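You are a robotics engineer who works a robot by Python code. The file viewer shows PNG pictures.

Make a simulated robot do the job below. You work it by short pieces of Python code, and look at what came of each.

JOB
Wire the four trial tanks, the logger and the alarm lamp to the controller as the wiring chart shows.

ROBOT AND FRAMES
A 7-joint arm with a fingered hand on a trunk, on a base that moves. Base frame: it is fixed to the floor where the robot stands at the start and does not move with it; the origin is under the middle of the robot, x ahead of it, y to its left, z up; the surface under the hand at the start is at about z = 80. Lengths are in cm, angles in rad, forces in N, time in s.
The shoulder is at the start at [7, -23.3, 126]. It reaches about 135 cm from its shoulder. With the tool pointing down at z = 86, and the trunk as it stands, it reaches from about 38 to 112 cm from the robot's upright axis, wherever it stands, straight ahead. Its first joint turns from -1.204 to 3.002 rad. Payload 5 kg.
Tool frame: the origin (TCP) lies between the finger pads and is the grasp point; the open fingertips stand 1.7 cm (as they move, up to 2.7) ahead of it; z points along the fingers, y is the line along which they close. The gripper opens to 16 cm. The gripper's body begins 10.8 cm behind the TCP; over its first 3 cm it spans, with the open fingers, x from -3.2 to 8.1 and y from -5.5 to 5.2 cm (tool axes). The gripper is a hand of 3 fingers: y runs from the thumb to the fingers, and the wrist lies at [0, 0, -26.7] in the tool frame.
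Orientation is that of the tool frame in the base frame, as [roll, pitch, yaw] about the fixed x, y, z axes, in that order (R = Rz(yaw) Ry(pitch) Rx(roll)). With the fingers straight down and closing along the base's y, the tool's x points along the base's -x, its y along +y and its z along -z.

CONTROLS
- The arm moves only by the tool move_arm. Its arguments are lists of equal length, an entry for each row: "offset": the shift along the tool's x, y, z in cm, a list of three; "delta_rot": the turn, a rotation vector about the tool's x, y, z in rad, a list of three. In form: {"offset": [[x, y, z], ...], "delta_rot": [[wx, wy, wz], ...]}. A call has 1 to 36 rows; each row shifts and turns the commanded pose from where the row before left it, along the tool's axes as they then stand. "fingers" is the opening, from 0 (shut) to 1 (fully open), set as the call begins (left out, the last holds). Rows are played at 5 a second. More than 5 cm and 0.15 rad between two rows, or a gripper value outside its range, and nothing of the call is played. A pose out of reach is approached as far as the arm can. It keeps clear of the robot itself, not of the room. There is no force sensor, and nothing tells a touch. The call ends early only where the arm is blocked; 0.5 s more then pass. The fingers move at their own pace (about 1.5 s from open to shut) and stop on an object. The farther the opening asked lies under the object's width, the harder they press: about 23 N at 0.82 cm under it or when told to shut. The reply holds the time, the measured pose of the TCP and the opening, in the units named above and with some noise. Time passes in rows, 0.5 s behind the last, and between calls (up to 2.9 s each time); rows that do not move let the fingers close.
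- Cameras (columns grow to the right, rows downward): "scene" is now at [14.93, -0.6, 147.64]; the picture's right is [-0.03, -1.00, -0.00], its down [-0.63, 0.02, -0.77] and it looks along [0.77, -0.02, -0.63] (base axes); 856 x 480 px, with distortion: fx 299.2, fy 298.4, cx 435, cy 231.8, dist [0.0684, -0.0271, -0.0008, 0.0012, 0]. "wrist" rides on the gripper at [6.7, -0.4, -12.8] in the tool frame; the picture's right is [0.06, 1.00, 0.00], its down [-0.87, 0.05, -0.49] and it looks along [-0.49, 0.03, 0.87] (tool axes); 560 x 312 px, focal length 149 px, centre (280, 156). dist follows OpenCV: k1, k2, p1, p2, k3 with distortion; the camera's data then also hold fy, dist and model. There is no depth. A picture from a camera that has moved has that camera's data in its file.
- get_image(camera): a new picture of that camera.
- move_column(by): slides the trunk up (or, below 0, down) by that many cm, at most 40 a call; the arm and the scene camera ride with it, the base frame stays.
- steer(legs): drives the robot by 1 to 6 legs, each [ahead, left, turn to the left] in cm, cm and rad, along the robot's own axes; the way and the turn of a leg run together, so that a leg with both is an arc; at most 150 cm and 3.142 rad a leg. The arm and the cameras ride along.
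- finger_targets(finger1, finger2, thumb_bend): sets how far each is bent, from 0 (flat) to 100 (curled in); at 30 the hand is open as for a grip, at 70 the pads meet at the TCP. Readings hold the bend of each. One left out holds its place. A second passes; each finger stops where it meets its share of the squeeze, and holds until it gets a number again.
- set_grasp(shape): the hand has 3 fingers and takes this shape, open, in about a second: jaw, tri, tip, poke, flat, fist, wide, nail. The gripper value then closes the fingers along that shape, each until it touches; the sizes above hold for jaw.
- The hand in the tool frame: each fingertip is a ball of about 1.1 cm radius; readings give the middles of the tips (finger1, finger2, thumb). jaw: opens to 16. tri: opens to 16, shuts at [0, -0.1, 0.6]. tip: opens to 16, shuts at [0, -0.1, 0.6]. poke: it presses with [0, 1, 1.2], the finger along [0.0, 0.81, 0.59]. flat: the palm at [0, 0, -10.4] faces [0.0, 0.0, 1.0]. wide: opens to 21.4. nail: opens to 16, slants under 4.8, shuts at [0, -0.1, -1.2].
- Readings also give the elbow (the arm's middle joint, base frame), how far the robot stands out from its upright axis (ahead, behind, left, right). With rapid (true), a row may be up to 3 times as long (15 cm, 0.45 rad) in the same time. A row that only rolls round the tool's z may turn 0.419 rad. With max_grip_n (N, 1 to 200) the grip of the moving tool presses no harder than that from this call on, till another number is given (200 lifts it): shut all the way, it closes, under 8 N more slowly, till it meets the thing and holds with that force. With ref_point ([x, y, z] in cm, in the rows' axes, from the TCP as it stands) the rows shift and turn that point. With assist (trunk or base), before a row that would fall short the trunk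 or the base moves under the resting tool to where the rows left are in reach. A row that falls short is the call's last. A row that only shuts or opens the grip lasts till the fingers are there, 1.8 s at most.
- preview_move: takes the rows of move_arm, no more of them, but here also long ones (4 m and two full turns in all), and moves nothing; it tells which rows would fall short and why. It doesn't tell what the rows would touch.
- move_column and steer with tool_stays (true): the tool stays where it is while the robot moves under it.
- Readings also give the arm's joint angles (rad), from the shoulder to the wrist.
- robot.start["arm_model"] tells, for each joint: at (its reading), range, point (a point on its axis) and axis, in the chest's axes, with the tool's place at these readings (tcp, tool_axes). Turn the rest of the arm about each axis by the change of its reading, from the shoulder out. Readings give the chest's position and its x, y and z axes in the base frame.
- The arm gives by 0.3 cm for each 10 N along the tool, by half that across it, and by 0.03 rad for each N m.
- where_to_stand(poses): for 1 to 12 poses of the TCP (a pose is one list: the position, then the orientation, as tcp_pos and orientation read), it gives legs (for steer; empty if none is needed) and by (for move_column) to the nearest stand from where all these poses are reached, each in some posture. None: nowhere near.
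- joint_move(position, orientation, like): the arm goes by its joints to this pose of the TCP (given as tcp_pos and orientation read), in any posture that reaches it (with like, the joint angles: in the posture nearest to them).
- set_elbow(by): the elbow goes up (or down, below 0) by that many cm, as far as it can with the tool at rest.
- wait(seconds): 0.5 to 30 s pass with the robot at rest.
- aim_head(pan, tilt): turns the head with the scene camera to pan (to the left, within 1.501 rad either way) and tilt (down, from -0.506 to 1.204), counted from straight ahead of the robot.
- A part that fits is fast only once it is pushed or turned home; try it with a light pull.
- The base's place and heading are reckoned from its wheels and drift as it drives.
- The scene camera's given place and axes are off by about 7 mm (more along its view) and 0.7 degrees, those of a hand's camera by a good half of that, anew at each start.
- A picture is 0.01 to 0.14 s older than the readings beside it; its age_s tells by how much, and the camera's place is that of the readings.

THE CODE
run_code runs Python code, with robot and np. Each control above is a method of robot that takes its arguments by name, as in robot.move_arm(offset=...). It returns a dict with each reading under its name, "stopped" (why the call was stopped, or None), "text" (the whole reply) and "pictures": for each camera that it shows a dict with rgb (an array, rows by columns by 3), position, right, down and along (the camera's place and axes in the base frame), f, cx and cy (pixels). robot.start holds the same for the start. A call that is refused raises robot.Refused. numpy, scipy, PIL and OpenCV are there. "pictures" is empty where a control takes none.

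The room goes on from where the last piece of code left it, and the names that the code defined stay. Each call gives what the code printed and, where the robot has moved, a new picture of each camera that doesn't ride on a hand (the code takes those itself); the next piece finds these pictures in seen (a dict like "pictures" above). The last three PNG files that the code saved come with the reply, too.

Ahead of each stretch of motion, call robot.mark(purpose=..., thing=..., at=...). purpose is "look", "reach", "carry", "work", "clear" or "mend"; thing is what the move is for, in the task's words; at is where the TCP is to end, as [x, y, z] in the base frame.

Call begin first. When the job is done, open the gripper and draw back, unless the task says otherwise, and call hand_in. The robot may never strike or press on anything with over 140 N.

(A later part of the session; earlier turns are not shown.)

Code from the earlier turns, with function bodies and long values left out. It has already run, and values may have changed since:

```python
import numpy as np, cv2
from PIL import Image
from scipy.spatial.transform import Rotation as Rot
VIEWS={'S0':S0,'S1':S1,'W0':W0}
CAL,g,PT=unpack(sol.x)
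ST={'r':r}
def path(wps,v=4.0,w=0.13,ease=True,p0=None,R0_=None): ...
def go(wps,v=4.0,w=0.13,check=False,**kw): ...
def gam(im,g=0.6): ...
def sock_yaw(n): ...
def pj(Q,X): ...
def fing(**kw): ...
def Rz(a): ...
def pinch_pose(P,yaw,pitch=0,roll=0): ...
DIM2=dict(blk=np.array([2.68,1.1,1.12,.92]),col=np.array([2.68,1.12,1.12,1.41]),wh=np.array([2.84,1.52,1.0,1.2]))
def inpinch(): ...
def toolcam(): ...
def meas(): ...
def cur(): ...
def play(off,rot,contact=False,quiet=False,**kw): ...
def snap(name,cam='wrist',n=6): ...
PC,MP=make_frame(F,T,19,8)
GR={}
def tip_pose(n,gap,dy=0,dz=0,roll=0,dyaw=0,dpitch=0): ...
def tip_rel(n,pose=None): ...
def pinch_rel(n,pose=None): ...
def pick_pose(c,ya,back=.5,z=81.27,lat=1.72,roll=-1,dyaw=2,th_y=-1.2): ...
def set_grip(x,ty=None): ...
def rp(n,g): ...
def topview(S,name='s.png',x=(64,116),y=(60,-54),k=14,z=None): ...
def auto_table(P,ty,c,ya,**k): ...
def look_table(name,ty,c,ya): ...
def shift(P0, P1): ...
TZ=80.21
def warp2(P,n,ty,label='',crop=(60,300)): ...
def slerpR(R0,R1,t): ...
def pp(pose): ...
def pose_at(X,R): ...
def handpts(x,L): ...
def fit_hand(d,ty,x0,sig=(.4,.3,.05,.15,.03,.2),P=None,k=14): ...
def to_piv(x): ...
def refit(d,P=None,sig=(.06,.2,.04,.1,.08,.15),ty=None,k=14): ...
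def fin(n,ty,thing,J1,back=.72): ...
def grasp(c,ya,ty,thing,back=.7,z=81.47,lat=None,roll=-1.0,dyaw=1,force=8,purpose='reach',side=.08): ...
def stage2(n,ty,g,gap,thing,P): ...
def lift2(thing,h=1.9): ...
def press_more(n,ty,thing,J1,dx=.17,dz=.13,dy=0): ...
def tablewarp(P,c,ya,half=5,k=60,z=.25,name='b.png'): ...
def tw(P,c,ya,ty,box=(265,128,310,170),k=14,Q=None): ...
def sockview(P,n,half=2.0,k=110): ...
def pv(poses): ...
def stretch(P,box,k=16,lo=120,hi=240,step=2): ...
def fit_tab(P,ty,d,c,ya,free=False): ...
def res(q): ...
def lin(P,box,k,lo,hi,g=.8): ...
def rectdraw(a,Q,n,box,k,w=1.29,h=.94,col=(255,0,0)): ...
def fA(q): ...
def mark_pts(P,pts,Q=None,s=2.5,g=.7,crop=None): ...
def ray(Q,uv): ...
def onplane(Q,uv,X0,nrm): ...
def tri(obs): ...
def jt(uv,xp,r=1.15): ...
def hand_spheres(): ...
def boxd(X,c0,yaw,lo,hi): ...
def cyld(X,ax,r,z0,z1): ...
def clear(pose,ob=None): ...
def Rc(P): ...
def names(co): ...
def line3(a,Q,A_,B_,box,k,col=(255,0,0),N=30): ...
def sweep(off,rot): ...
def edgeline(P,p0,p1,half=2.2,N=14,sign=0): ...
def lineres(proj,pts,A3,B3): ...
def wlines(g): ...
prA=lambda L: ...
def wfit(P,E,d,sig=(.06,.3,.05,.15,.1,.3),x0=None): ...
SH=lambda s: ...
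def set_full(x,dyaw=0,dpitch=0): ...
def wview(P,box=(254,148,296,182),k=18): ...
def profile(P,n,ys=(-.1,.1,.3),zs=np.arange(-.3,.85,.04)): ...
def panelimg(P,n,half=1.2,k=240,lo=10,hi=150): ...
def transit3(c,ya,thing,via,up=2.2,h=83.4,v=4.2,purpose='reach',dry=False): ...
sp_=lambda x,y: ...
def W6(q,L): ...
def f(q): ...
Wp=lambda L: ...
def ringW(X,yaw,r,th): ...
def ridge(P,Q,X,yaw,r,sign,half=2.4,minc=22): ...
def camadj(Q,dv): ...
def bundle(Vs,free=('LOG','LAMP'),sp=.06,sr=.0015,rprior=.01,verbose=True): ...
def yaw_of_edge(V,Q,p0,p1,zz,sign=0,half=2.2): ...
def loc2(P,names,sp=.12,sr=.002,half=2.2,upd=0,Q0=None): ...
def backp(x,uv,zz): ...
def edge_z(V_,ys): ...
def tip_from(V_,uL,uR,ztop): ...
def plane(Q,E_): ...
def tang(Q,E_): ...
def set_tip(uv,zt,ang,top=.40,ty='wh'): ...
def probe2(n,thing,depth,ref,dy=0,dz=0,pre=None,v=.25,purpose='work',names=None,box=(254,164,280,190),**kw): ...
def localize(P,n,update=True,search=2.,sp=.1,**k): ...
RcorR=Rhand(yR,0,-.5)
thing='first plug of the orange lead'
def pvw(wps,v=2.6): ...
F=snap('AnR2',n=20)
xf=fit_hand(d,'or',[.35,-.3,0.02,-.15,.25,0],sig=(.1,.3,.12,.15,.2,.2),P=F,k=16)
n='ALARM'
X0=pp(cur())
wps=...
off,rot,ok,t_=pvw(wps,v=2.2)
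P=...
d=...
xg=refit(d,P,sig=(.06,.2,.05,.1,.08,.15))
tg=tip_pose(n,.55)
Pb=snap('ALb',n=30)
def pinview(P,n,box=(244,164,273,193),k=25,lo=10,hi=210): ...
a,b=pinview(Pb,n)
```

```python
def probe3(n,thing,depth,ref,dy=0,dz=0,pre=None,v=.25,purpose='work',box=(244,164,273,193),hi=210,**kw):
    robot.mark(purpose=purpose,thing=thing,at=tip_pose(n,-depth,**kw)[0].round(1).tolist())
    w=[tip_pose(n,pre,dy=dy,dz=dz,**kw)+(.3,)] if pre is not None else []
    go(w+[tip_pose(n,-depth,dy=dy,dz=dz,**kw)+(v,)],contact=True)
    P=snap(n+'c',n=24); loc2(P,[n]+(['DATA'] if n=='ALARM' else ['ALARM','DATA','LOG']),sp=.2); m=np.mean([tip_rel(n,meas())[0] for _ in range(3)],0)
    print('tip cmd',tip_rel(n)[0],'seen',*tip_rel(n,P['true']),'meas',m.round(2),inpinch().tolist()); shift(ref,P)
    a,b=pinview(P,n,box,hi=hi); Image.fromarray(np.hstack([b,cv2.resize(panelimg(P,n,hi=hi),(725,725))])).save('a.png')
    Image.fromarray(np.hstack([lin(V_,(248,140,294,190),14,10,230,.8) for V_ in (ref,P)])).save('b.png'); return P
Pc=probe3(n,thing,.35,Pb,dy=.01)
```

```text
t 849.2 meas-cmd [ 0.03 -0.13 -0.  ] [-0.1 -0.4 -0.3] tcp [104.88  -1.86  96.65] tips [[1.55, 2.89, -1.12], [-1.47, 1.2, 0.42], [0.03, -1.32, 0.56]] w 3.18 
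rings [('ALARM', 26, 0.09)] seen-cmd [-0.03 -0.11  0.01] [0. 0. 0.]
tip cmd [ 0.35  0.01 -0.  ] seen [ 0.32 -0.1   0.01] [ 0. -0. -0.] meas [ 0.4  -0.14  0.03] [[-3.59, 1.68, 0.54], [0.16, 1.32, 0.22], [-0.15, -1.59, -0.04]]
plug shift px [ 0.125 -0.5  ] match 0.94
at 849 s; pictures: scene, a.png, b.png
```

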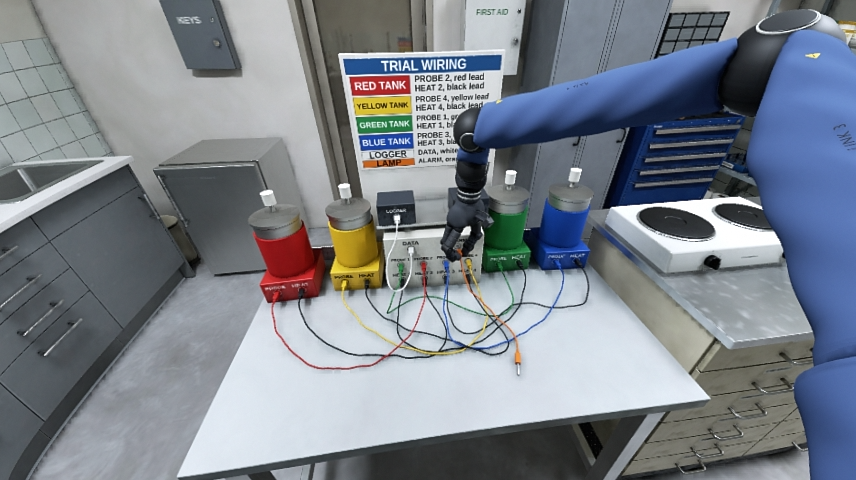

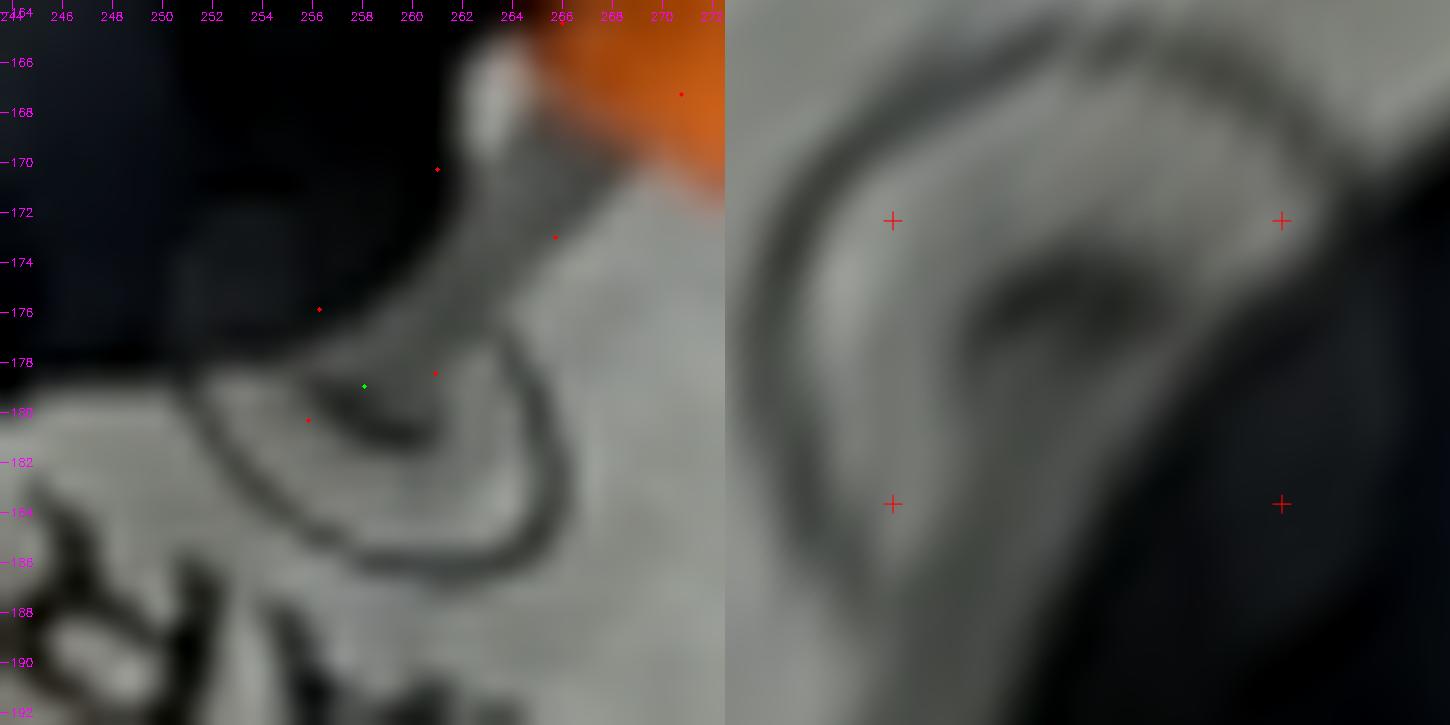

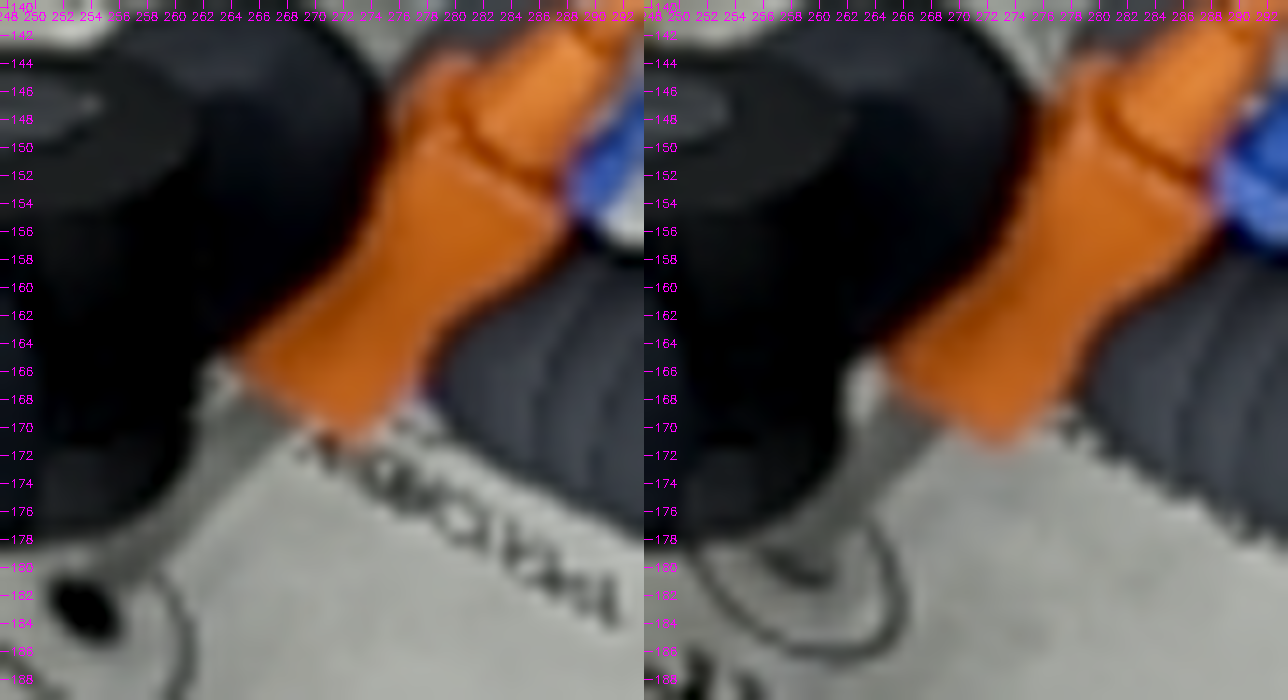

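```python
ST['cmd']=(cur()[0]+.5*(Pc['true'][0]-cur()[0])*[0,1,1],cur()[1])
M=Rz(np.degrees(sock_yaw(n))); xs=GR['x'].copy()
def straight_pose(depth,th,dy=0,dz=0):
    p,R=tip_pose(n,-depth,dy=dy,dz=dz); pv=p+R@(PC+MP@np.r_[0,to_piv(xs)[1:3]]); Q=Rot.from_rotvec(-np.radians(th)*M[:,1]).as_matrix(); return pv+Q@(p-pv),Q@R
seq=[(.7,1.5),(.9,7),(1.15,13),(1.5,17)]
for d_,th in seq+[(2.1,17),(2.1,20)]: print(d_,th,pinch_rel(n,straight_pose(d_,th)),clear(straight_pose(d_,th)))
wps=[straight_pose(d_,th,dy=-.02) for d_,th in seq]; off,rot=path(wps,v=.25,w=.06); pv_=robot.preview_move(offset=off,delta_rot=rot)['text']; print(len(off),pv_[:60])
if 'every row' in pv_:
    robot.mark(purpose='work',thing=thing,at=wps[-1][0].round(1).tolist()); play(off,rot,contact=True)
    Pd=snap('ALd',n=20); loc2(Pd,['ALARM','DATA'],sp=.2); print(pinch_rel(n),pinch_rel(n,Pd['true']),inpinch().tolist())
    Image.fromarray(np.hstack([lin(Pd,(248,140,294,190),14,10,230,.8),cv2.resize(warp2(Pd,n,'or','',crop=(0,360)),None,fx=700/540,fy=700/540)[:700]])).save('b.png')
```

```text
0.7 1.5 [-3.58  0.15  0.15] {'ctrl': (np.float64(0.28), 'th2')}
0.9 7 [-3.39  0.15  0.16] {'ctrl': (np.float64(0.64), 'th2')}
1.15 13 [-3.16  0.15  0.15] {'ctrl': (np.float64(0.93), 'th1')}
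1.5 17 [-2.82  0.15  0.15] {'ctrl': (np.float64(0.91), 'th1')}
2.1 17 [-2.22  0.15  0.15] {'ctrl': (np.float64(0.33), 'th1')}
2.1 20 [-2.23  0.15  0.15] {'ctrl': (np.float64(0.54), 'th1')}
7 every row is in reach
fingertips at the last pose, as now be
t 851.1 meas-cmd [-0.06 -0.05 -0.04] [ 0.2  0.1 -0.4] tcp [105.86  -1.94  96.45] tips [[1.45, 2.91, -1.11], [-1.5, 1.16, 0.47], [0.03, -1.34, 0.5]] w 3.28 
rings [('ALARM', 18, 0.07)] seen-cmd [-0.12 -0.02 -0.1 ] [0. 0. 0.]
[-2.82  0.13  0.15] [-2.94  0.1   0.06] [[-3.51, 1.74, 0.56], [0.22, 1.3, 0.18], [-0.16, -1.6, 0.01]]
at 851 s; pictures: scene, b.png
```

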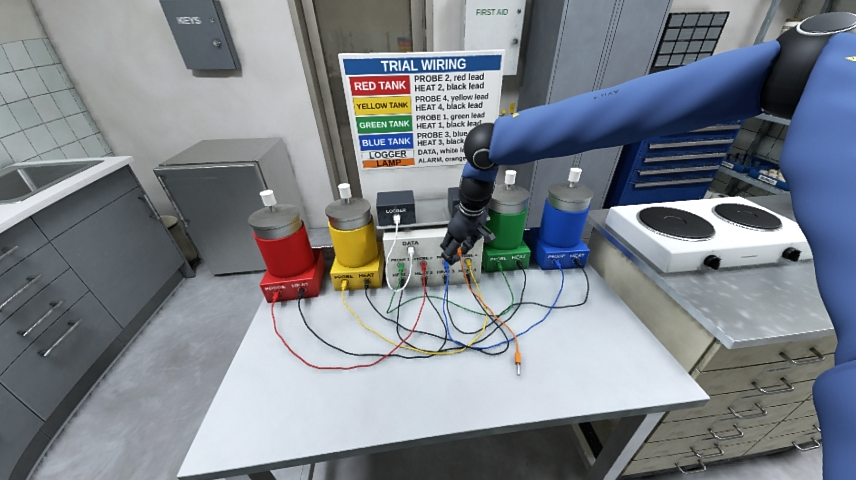

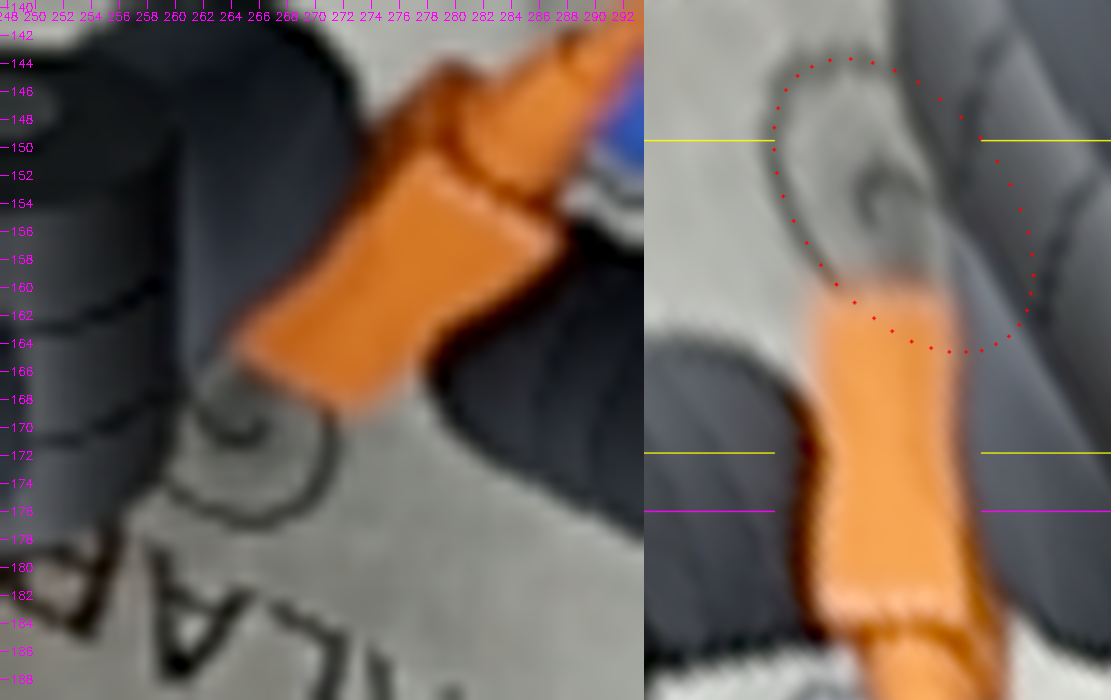

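```python
tg=straight_pose(2.2,20,dy=-.05,dz=-.03); robot.mark(purpose='work',thing=thing,at=tg[0].round(1).tolist())
go([tg],v=.25,w=.05,contact=True)
Pe0=snap('ALe0',n=20); loc2(Pe0,['ALARM','DATA'],sp=.2); print(pinch_rel(n),pinch_rel(n,Pe0['true']),inpinch().tolist()); shift(Pd,Pe0)
Image.fromarray(np.hstack([lin(Pe0,(248,140,294,190),14,10,230,.8),cv2.resize(warp2(Pe0,n,'or','',crop=(0,360)),None,fx=700/540,fy=700/540)[:700]])).save('b.png')
```

```text
t 852.5 meas-cmd [-0.1  -0.04  0.09] [ 0.1 -0.1 -0. ] tcp [106.53  -2.    96.38] tips [[1.49, 2.89, -1.02], [-1.5, 1.16, 0.47], [0.03, -1.34, 0.5]] w 3.29 
rings [('ALARM', 15, 0.1)] seen-cmd [-0.1   0.06 -0.15] [0. 0. 0.]
[-2.13  0.1   0.12] [-2.24  0.16 -0.03] [[-3.51, 1.7, 0.47], [0.22, 1.3, 0.18], [-0.16, -1.6, 0.01]]
plug shift px [1.    0.375] match 0.87
at 853 s; pictures: scene, b.png
```

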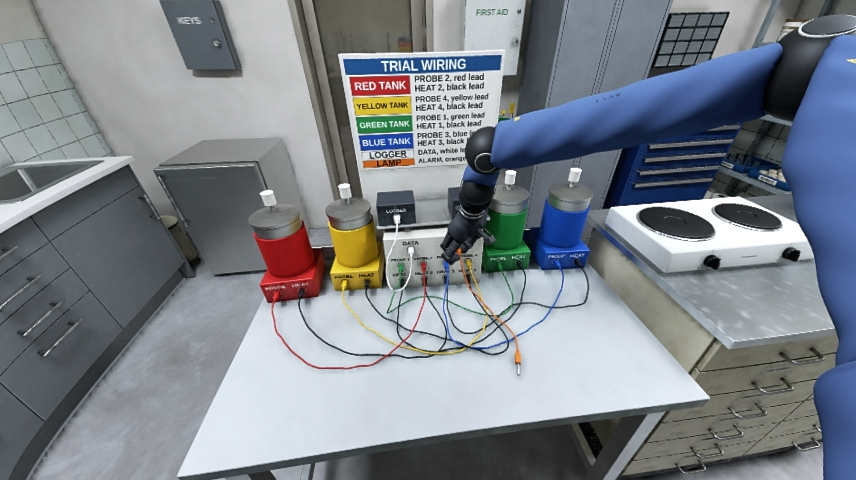

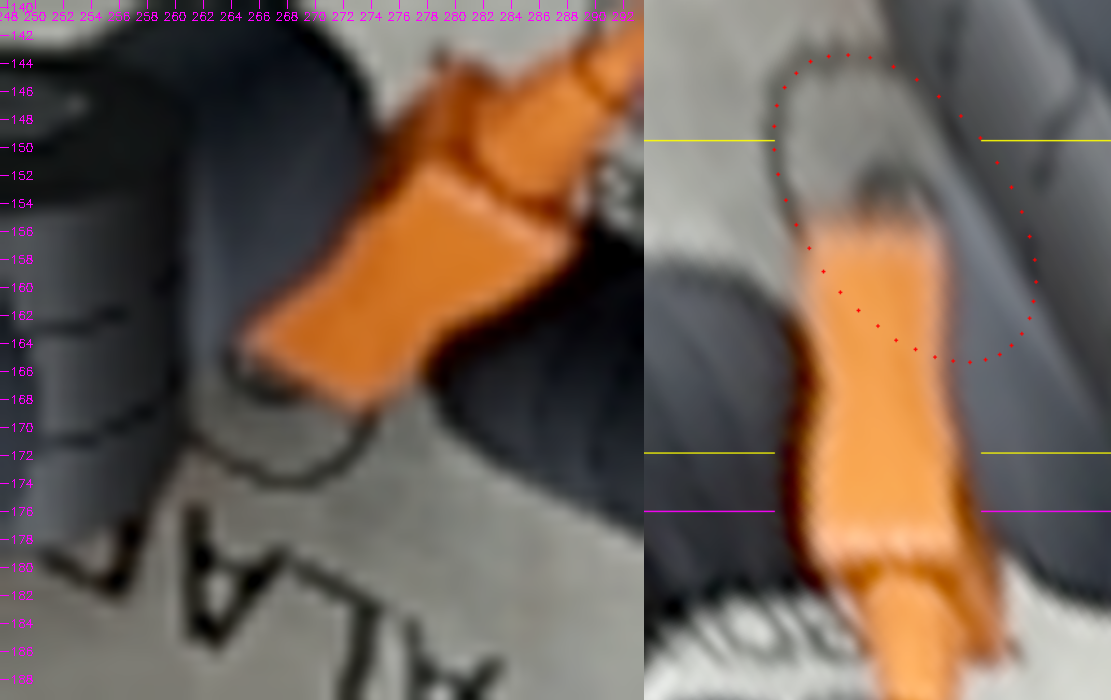

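```python
gap=.85
robot.mark(purpose='reach',thing='strain relief of '+thing,at=rp(n,[-2.68-1.15-gap,0,0])[0].round(1).tolist())
fing(finger2=65,thumb_bend=68.5)
Pe=snap('ALe',n=20); loc2(Pe,['ALARM','DATA'],sp=.15); print(pinch_rel(n),pinch_rel(n,Pe['true']),inpinch().tolist())
def warp3(P,n,ty,label=''):
    D=DIM2[ty]; M=Rz(np.degrees(sock_yaw(n))); k=90; ga,gl=np.meshgrid(np.linspace(1.2,-5.8,int(7*k)),np.linspace(2,-2,4*k),indexing='ij')
    W=PT[n]+np.stack([ga,gl,np.full_like(ga,D[2]/2)],-1).reshape(-1,3)@M.T; uv=pj(P['Q'],W).reshape(*ga.shape,2).astype(np.float32)
    a=cv2.remap(gam(P['rgb'],.8),uv[...,0],uv[...,1],cv2.INTER_CUBIC)
    for al in (0,-D[0]): 
        for xa,xb in ((0,110),(250,360)): cv2.line(a,(xa,int((1.2-al)*k)),(xb,int((1.2-al)*k)),(255,255,0),1)
    for al in np.arange(-5.5,1.1,.5): cv2.putText(a,'%.1f'%al,(2,int((1.2-al)*k)+4),0,.35,(0,255,255),1); cv2.circle(a,(180,int((1.2-al)*k)),1,(0,0,255),-1)
    cv2.putText(a,label,(60,620),0,.7,(255,0,0),2); return a
Image.fromarray(np.hstack([warp3(Pe0,n,'or','held'),warp3(Pe,n,'or','open')])).save('a.png')
```

```text
t 853.5 bend [66.0, 65.0, 68.0] tips [[1.49, 2.89, -1.02], [-1.5, 2.08, 0.67], [-0.03, -1.74, 0.56]] d 4.09 
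rings [('ALARM', 18, 0.05)] seen-cmd [-0.01 -0.   -0.07] [-0. -0. -0.]
[-2.13  0.1   0.12] [-2.14  0.1   0.05] [[-3.51, 1.7, 0.47], [-0.06, 2.14, -0.12], [0.06, -1.95, 0.03]]
at 854 s; pictures: scene, a.png
```

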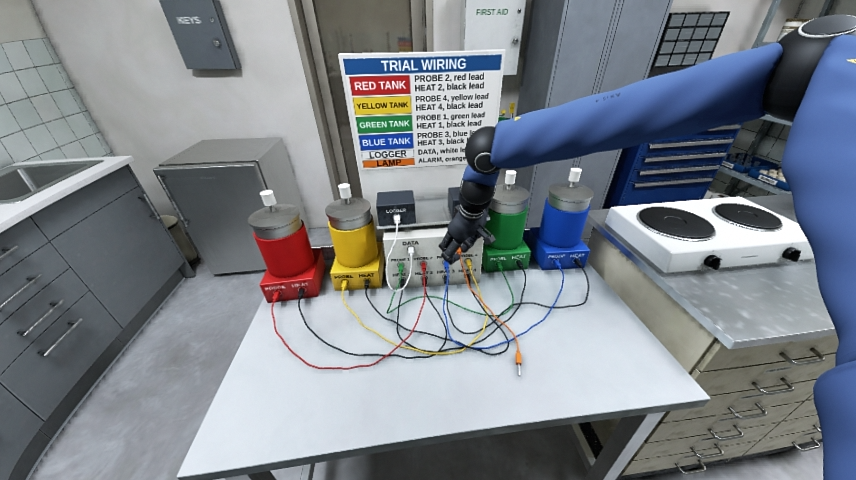

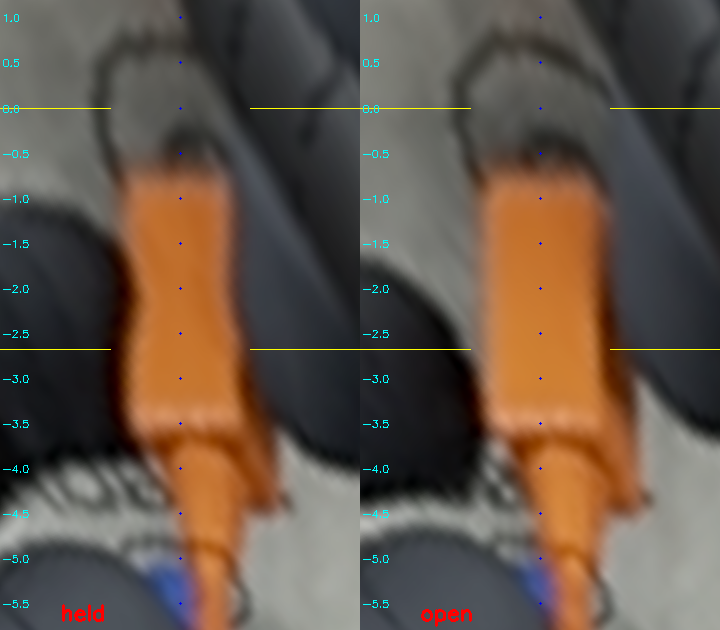

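```python
def localize(P,n,update=True,search=2.,sp=.1,**k):
    return loc2(P,[n]+[s_ for s_ in(('DATA',) if n=='ALARM' else ('ALARM','DATA','LOG')) if s_!=n],sp=max(sp,.15),half=2.4,upd=.6 if update else 0)
J1=stage2(n,'or',[-(2.68+1.15+.82),-.02,-.08],.82,thing,Pe)
Image.fromarray(np.hstack([warp3(J1,n,'or','pressed'),lin(J1,(240,140,290,192),12,10,230,.8)[:624].repeat(1,0)[:624] if False else cv2.resize(lin(J1,(240,140,292,192),12,10,230,.8),(630,630))])).save('a.png')
```

```text
t 855.4 meas-cmd [-0.04 -0.07 -0.11] [ 0.1 -0.2 -0.1] tcp [104.02  -1.83  96.04] tips [[1.49, 2.89, -1.02], [-1.5, 2.08, 0.67], [0.04, -1.59, 0.47]] w 3.53 
rings [('ALARM', 20, 0.09)] seen-cmd [-0.03 -0.01 -0.1 ] [ 0.  0. -0.]
[-4.67  0.11 -0.34] [[-3.51, 1.7, 0.47], [-0.06, 2.14, -0.12], [-0.09, -1.84, 0.07]]
t 856.6 bend [66.0, 71.0, 70.0] tips [[1.49, 2.89, -1.02], [-1.49, 0.8, 0.39], [-0.01, -1.1, 0.41]] d 2.41 
rings [('ALARM', 18, 0.09)] seen-cmd [ 0.    0.07 -0.03] [-0. -0. -0.]
t 858.3 meas-cmd [-0.32 -0.   -0.02] [0.  0.1 0.3] tcp [105.54  -1.93  96.17] tips [[1.49, 2.89, -1.02], [-1.52, 0.9, 0.37], [0.04, -0.91, 0.42]] w 2.84 
rings [('ALARM', 12, 0.09)] seen-cmd [-0.09  0.16 -0.29] [-0. -0.  0.]
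[[-3.51, 1.7, 0.47], [0.3, 1.07, 0.32], [-0.36, -1.21, 0.03]] [-3.13  0.09 -0.15] [-3.23  0.25 -0.44]
at 858 s; pictures: scene, b.png, a.png
```

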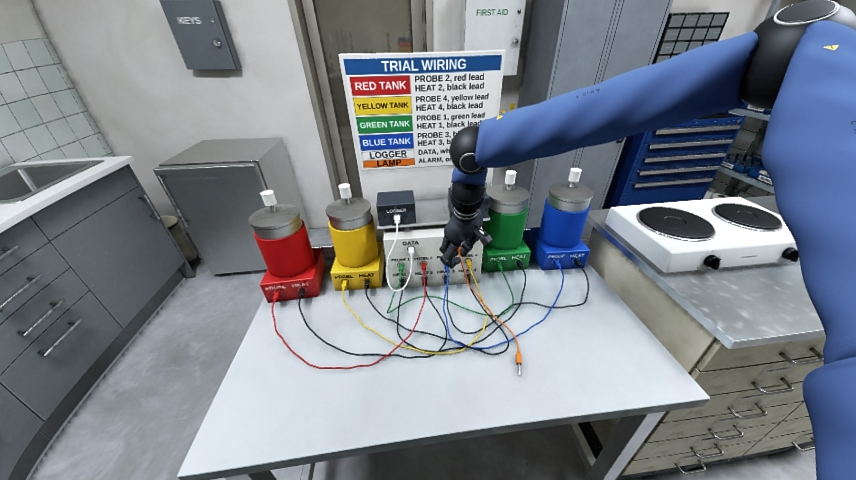

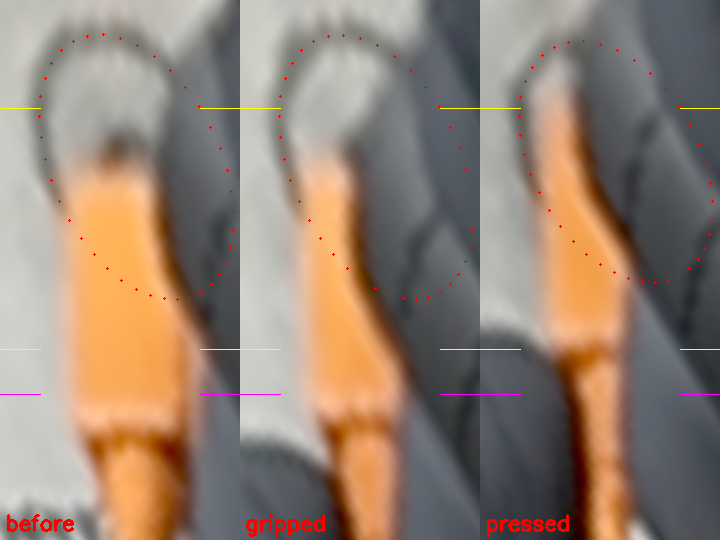

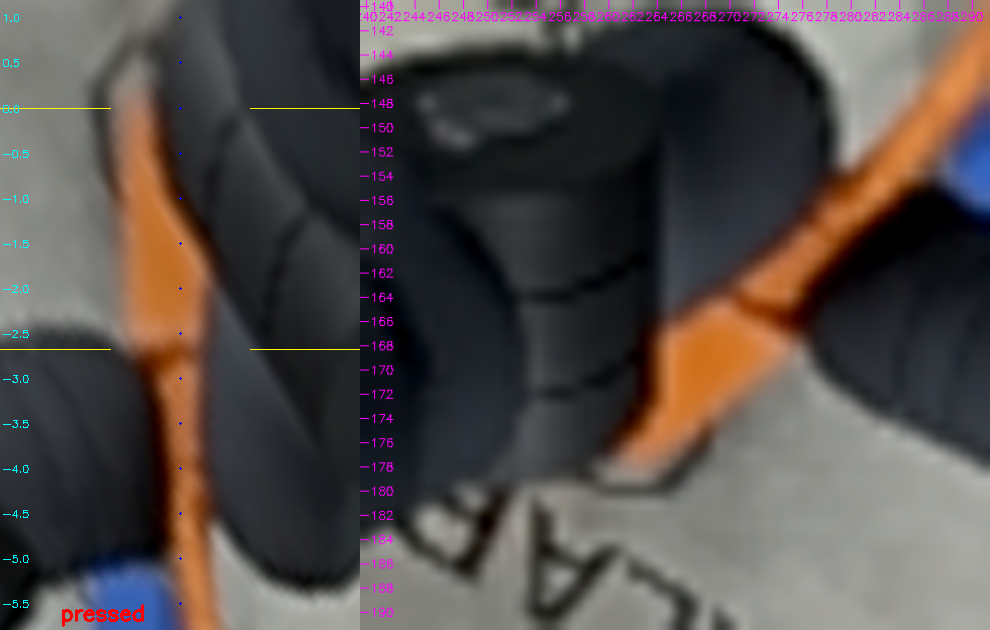

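```python
J3=fin(n,'or',thing,J1,back=.7)
Image.fromarray(np.hstack([warp3(VIEWS['ALARMp2'],n,'or','pull'),warp3(J3,n,'or','open')])).save('b.png')
S=snap('S',cam='scene',n=14); topview(S,x=(72,96),y=(0,-24),k=36,z=TZ+.55)
```

```text
t 859.4 meas-cmd [0.1  0.02 0.15] [ 0.1 -0.1  0.1] tcp [104.84  -1.89  96.17] tips [[1.49, 2.89, -1.02], [-1.51, 0.72, 0.55], [-0.03, -1.14, 0.36]] w 3.02 
rings [('ALARM', 13, 0.11)] seen-cmd [0.02 0.12 0.04] [-0. -0.  0.]
t 860.3 bend [66.0, 65.0, 69.0] tips [[1.49, 2.89, -1.02], [-1.51, 2.08, 0.63], [-0.06, -1.36, 0.54]] d 3.73 
rings [('ALARM', 16, 0.07)] seen-cmd [0.09 0.01 0.05] [-0. -0. -0.]
at 860 s; pictures: scene, b.png, s.png
```

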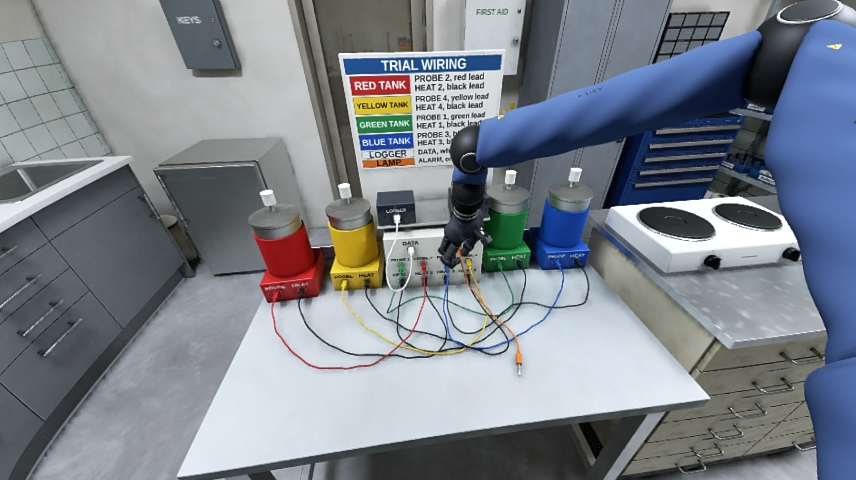

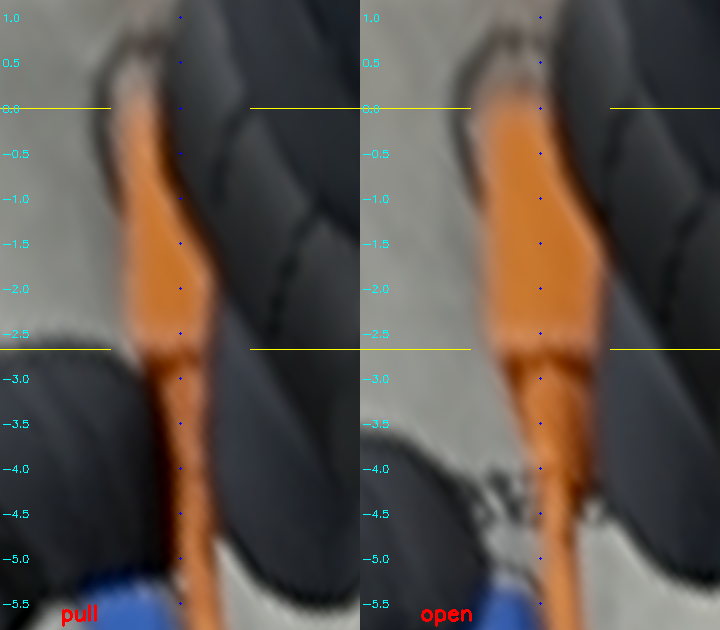

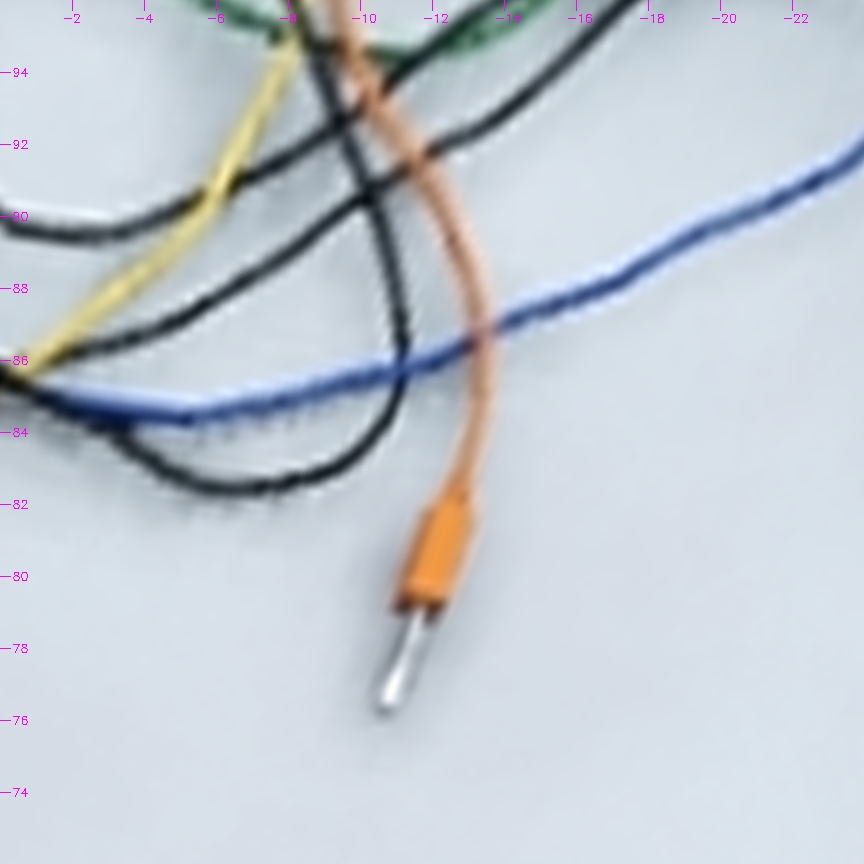

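```python
thing='second plug of the orange lead'; c=np.array([80.25,-12.0,TZ+.55]); ya=161.
_pick=pick_pose; PITCH=[7.]
def pick_pose(c,ya,back=.5,z=81.27,lat=1.72,roll=-1,dyaw=2,th_y=-1.2):
    a,l=Rz(ya)[:,0],Rz(ya)[:,1]; th=c-back*a-lat*l; th[2]=z; R=pinch_pose([0,0,0],ya+dyaw,PITCH[0],roll)[1]
    return th-R@np.array([0.02,th_y,.5]),R
via=[([100.5,-3,99.6],38),([93,-7,96],88),([84,-11.5,88],143)]
ok=transit3(c,ya,thing,via,h=83.3)
if ok: P,c,ya=look_table('T','or',c,ya); print(inpinch().tolist())
```

```text
23 rows
t 865.4 meas-cmd [ 0.1  -0.05  0.06] [ 0.1 -0.2 -0.4] tcp [ 81.89 -11.64  83.51] tips [[1.49, 2.89, -1.02], [-1.51, 2.08, 0.63], [-0.06, -1.36, 0.54]] w 3.33 
edges 71/90 rms 0.35 plug [ 80.45 -11.97] yaw 161.3 sd [0.045 0.017 0.01 ]
[[-3.51, 1.7, 0.47], [-0.06, 2.15, -0.08], [-0.06, -1.59, 0.01]]
at 865 s; pictures: scene, a.png
```

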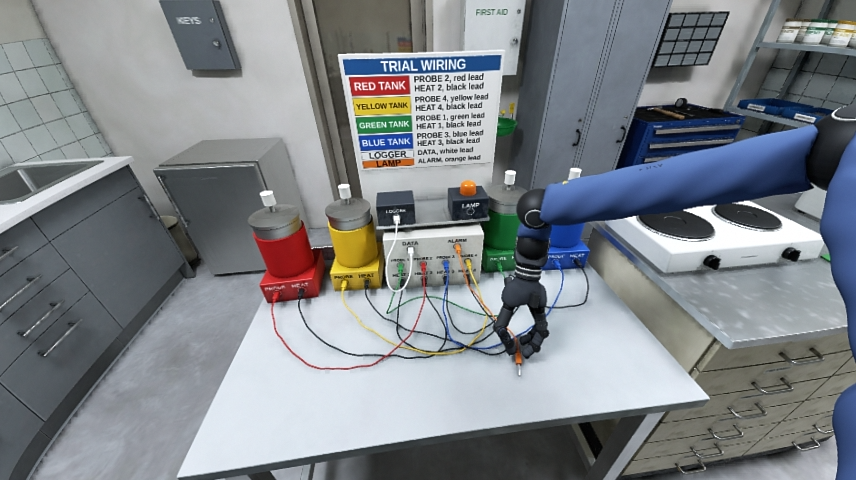

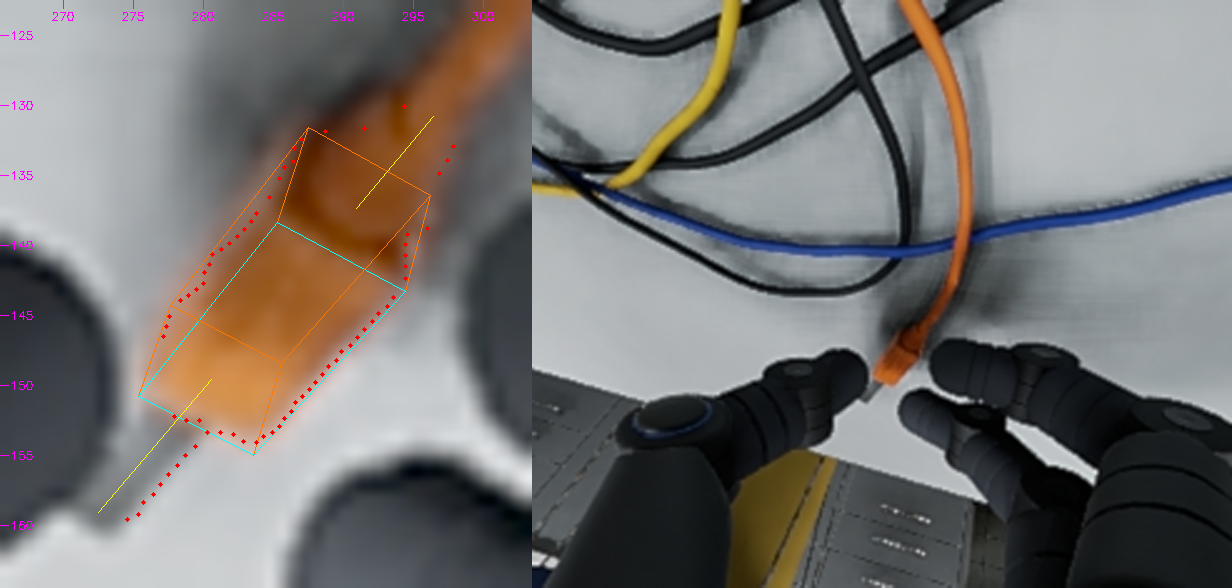

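```python
Ps=[snap('T',n=3) for _ in range(2)]; P=snap('T',n=12); c2,ya2=auto_table(P,'or',c,ya)
Image.fromarray(np.hstack([lin(p_,(266,122,304,164),13,10,230,.8) for p_ in Ps+[P]])).save('a.png'); tablewarp(P,c2,ya2,half=5,k=70,z=.55)
```

```text
edges 72/90 rms 0.36 plug [ 80.45 -11.96] yaw 161.4 sd [0.044 0.017 0.01 ]
at 865 s; pictures: a.png, b.png
```

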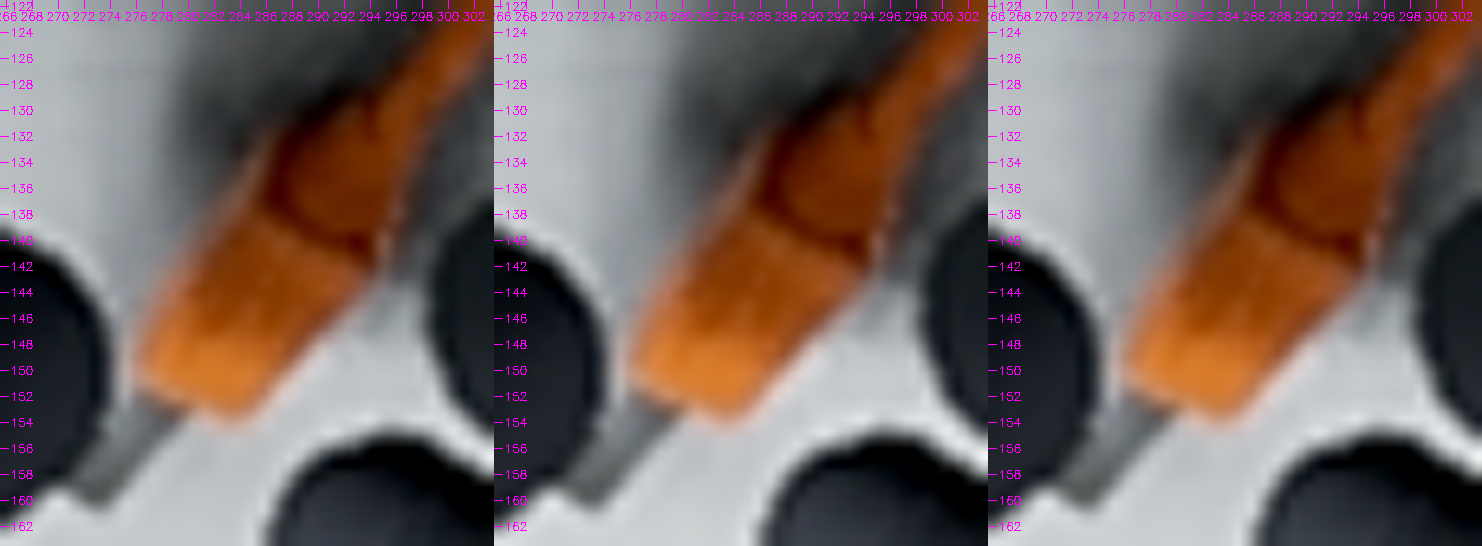

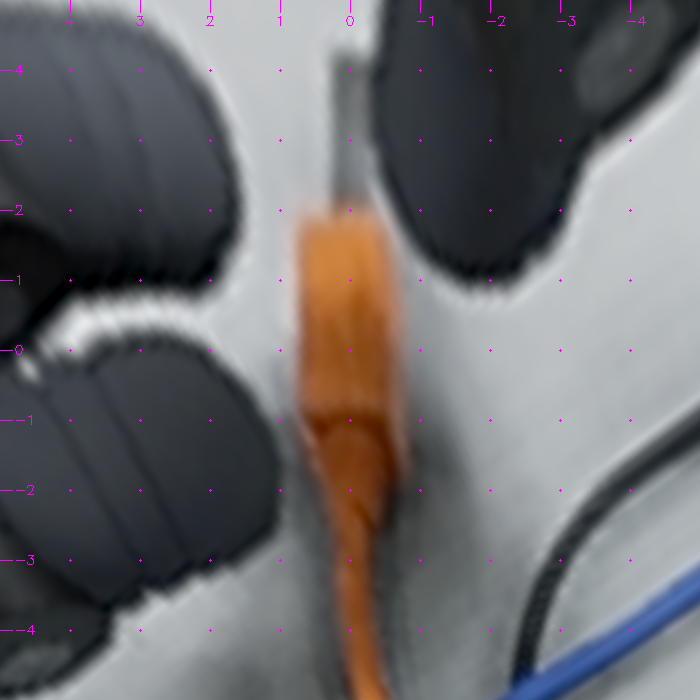

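```python
c,ya=c2,ya2
A,B,x=grasp(c,ya,'or',thing,back=.45,z=81.43,roll=-.5)
Image.fromarray(np.hstack([lin(p_,(254,134,298,180),15,10,230,.8) for p_ in (A,B)])).save('b.png')
```

```text
t 866.4 meas-cmd [-0.02  0.    0.04] [0.1 0.3 0.4] tcp [ 81.72 -11.85  81.64] tips [[1.49, 2.89, -1.02], [-1.51, 2.08, 0.63], [-0.06, -1.36, 0.54]] w 3.3 
tips z [81.462 81.352 81.471]
t 867.7 bend [66.0, 70.0, 69.0] tips [[1.49, 2.89, -1.02], [-1.45, 1.28, 0.32], [0.0, -1.53, 0.57]] d 3.17 
hand z [81.64 81.61 81.61] plug z in pinch -0.63 [[-3.51, 1.7, 0.47], [0.08, 1.39, 0.3], [-0.04, -1.77, -0.02]]
edges 54/93 rms 0.39 in hand [ 0.14 -0.05 -0.64] [-7.1 -0.4 -0. ] sd [0.05 0.02 0.03] [0.7 1.1 3.2]
tip in pinch [ 4.05 -0.54 -0.66]
at 868 s; pictures: scene, a.png, b.png
```

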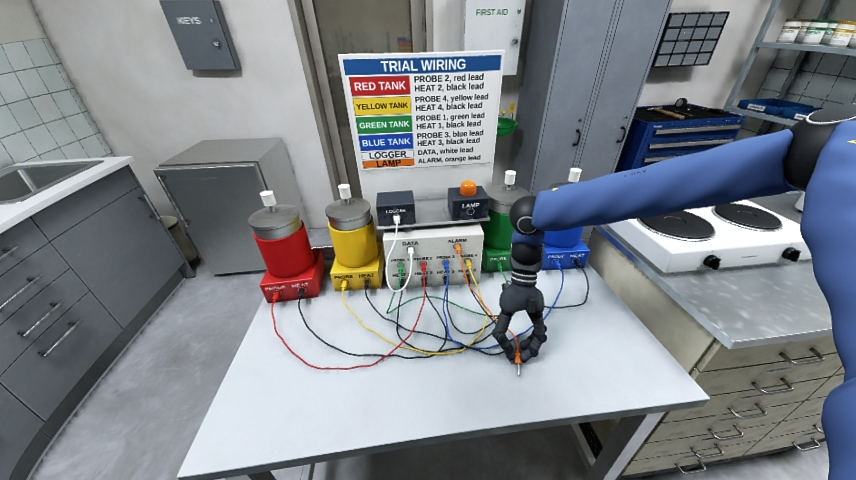

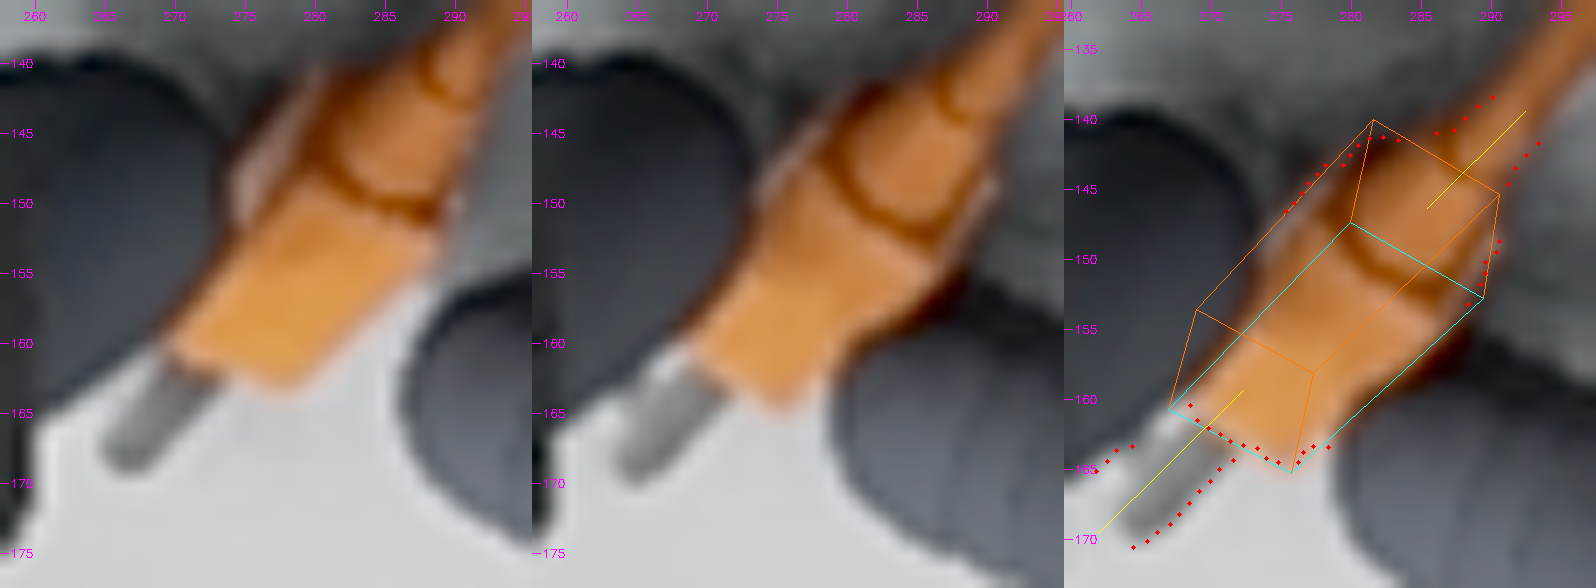

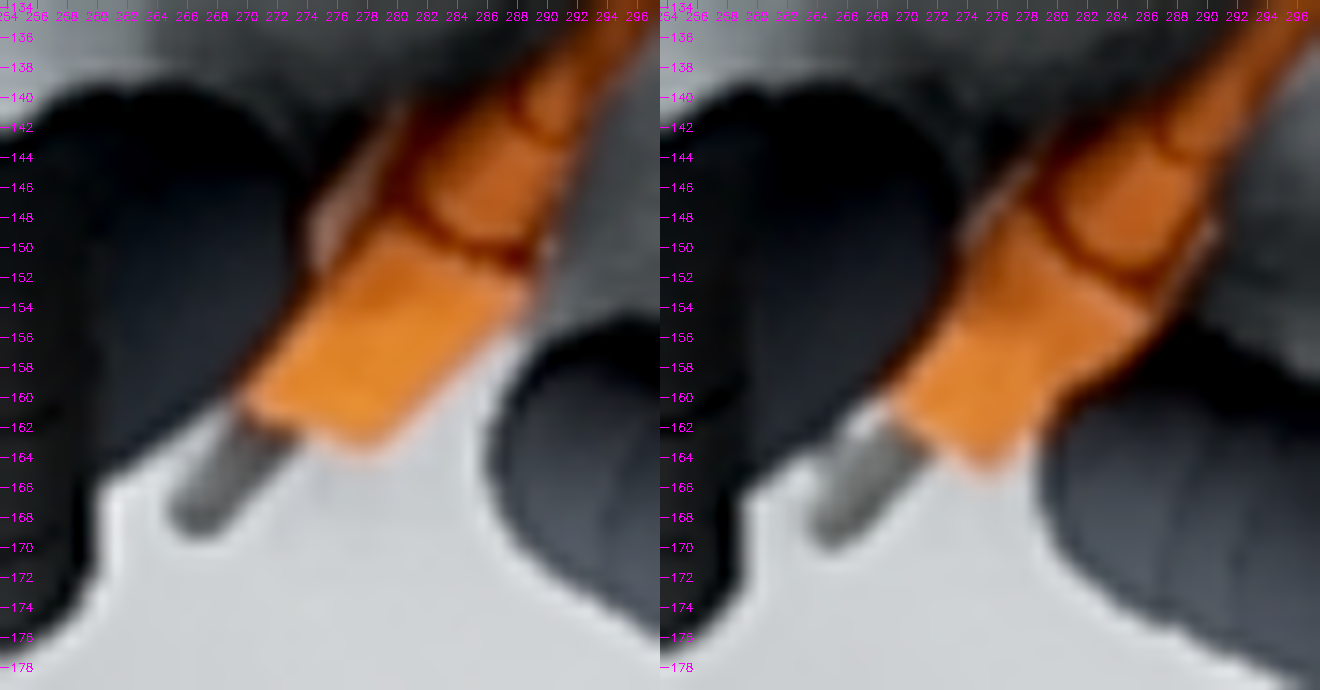

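```python
d={(-1,-1,1):(277.2,147.3),(-1,1,1):(286.4,154.6),(1,1,1):(275.2,165.4),(1,-1,1):(267.9,160.0),(-1,-1,-1):(281.3,141.0),(-1,1,-1):(290.6,148.6),'t':(264.9,168.6)}
x=fit_hand(d,'or',[.45,-.1,-.55,-.03,-.12,.25],sig=(.4,.3,.07,.15,.04,.2),P=B,k=15); set_grip(x,'or')
C,_=lift2(thing)
Image.fromarray(np.hstack([B['fitim'],lin(C,(254,134,298,176),15,10,230,.8)])).save('b.png'); print(inpinch().tolist())
```

```text
in hand [ 0.22 -0.03 -0.59] [-1.9 -6.8 15.3] sd [0.07 0.03 0.06] [0.6 0.7 1.5] res [-0.   0.3 -0.   0.1  0.   0.5 -0.8 -0.3  0.5  0.1 -0.  -0.7  0.3  0. ]
tip in pinch [ 4.13 -0.16 -1.06]
plug shift px [-4.625  6.   ] match 0.46
[[-3.51, 1.7, 0.47], [0.08, 1.39, 0.3], [-0.05, -1.6, 0.03]]
at 869 s; pictures: scene, b.png
```

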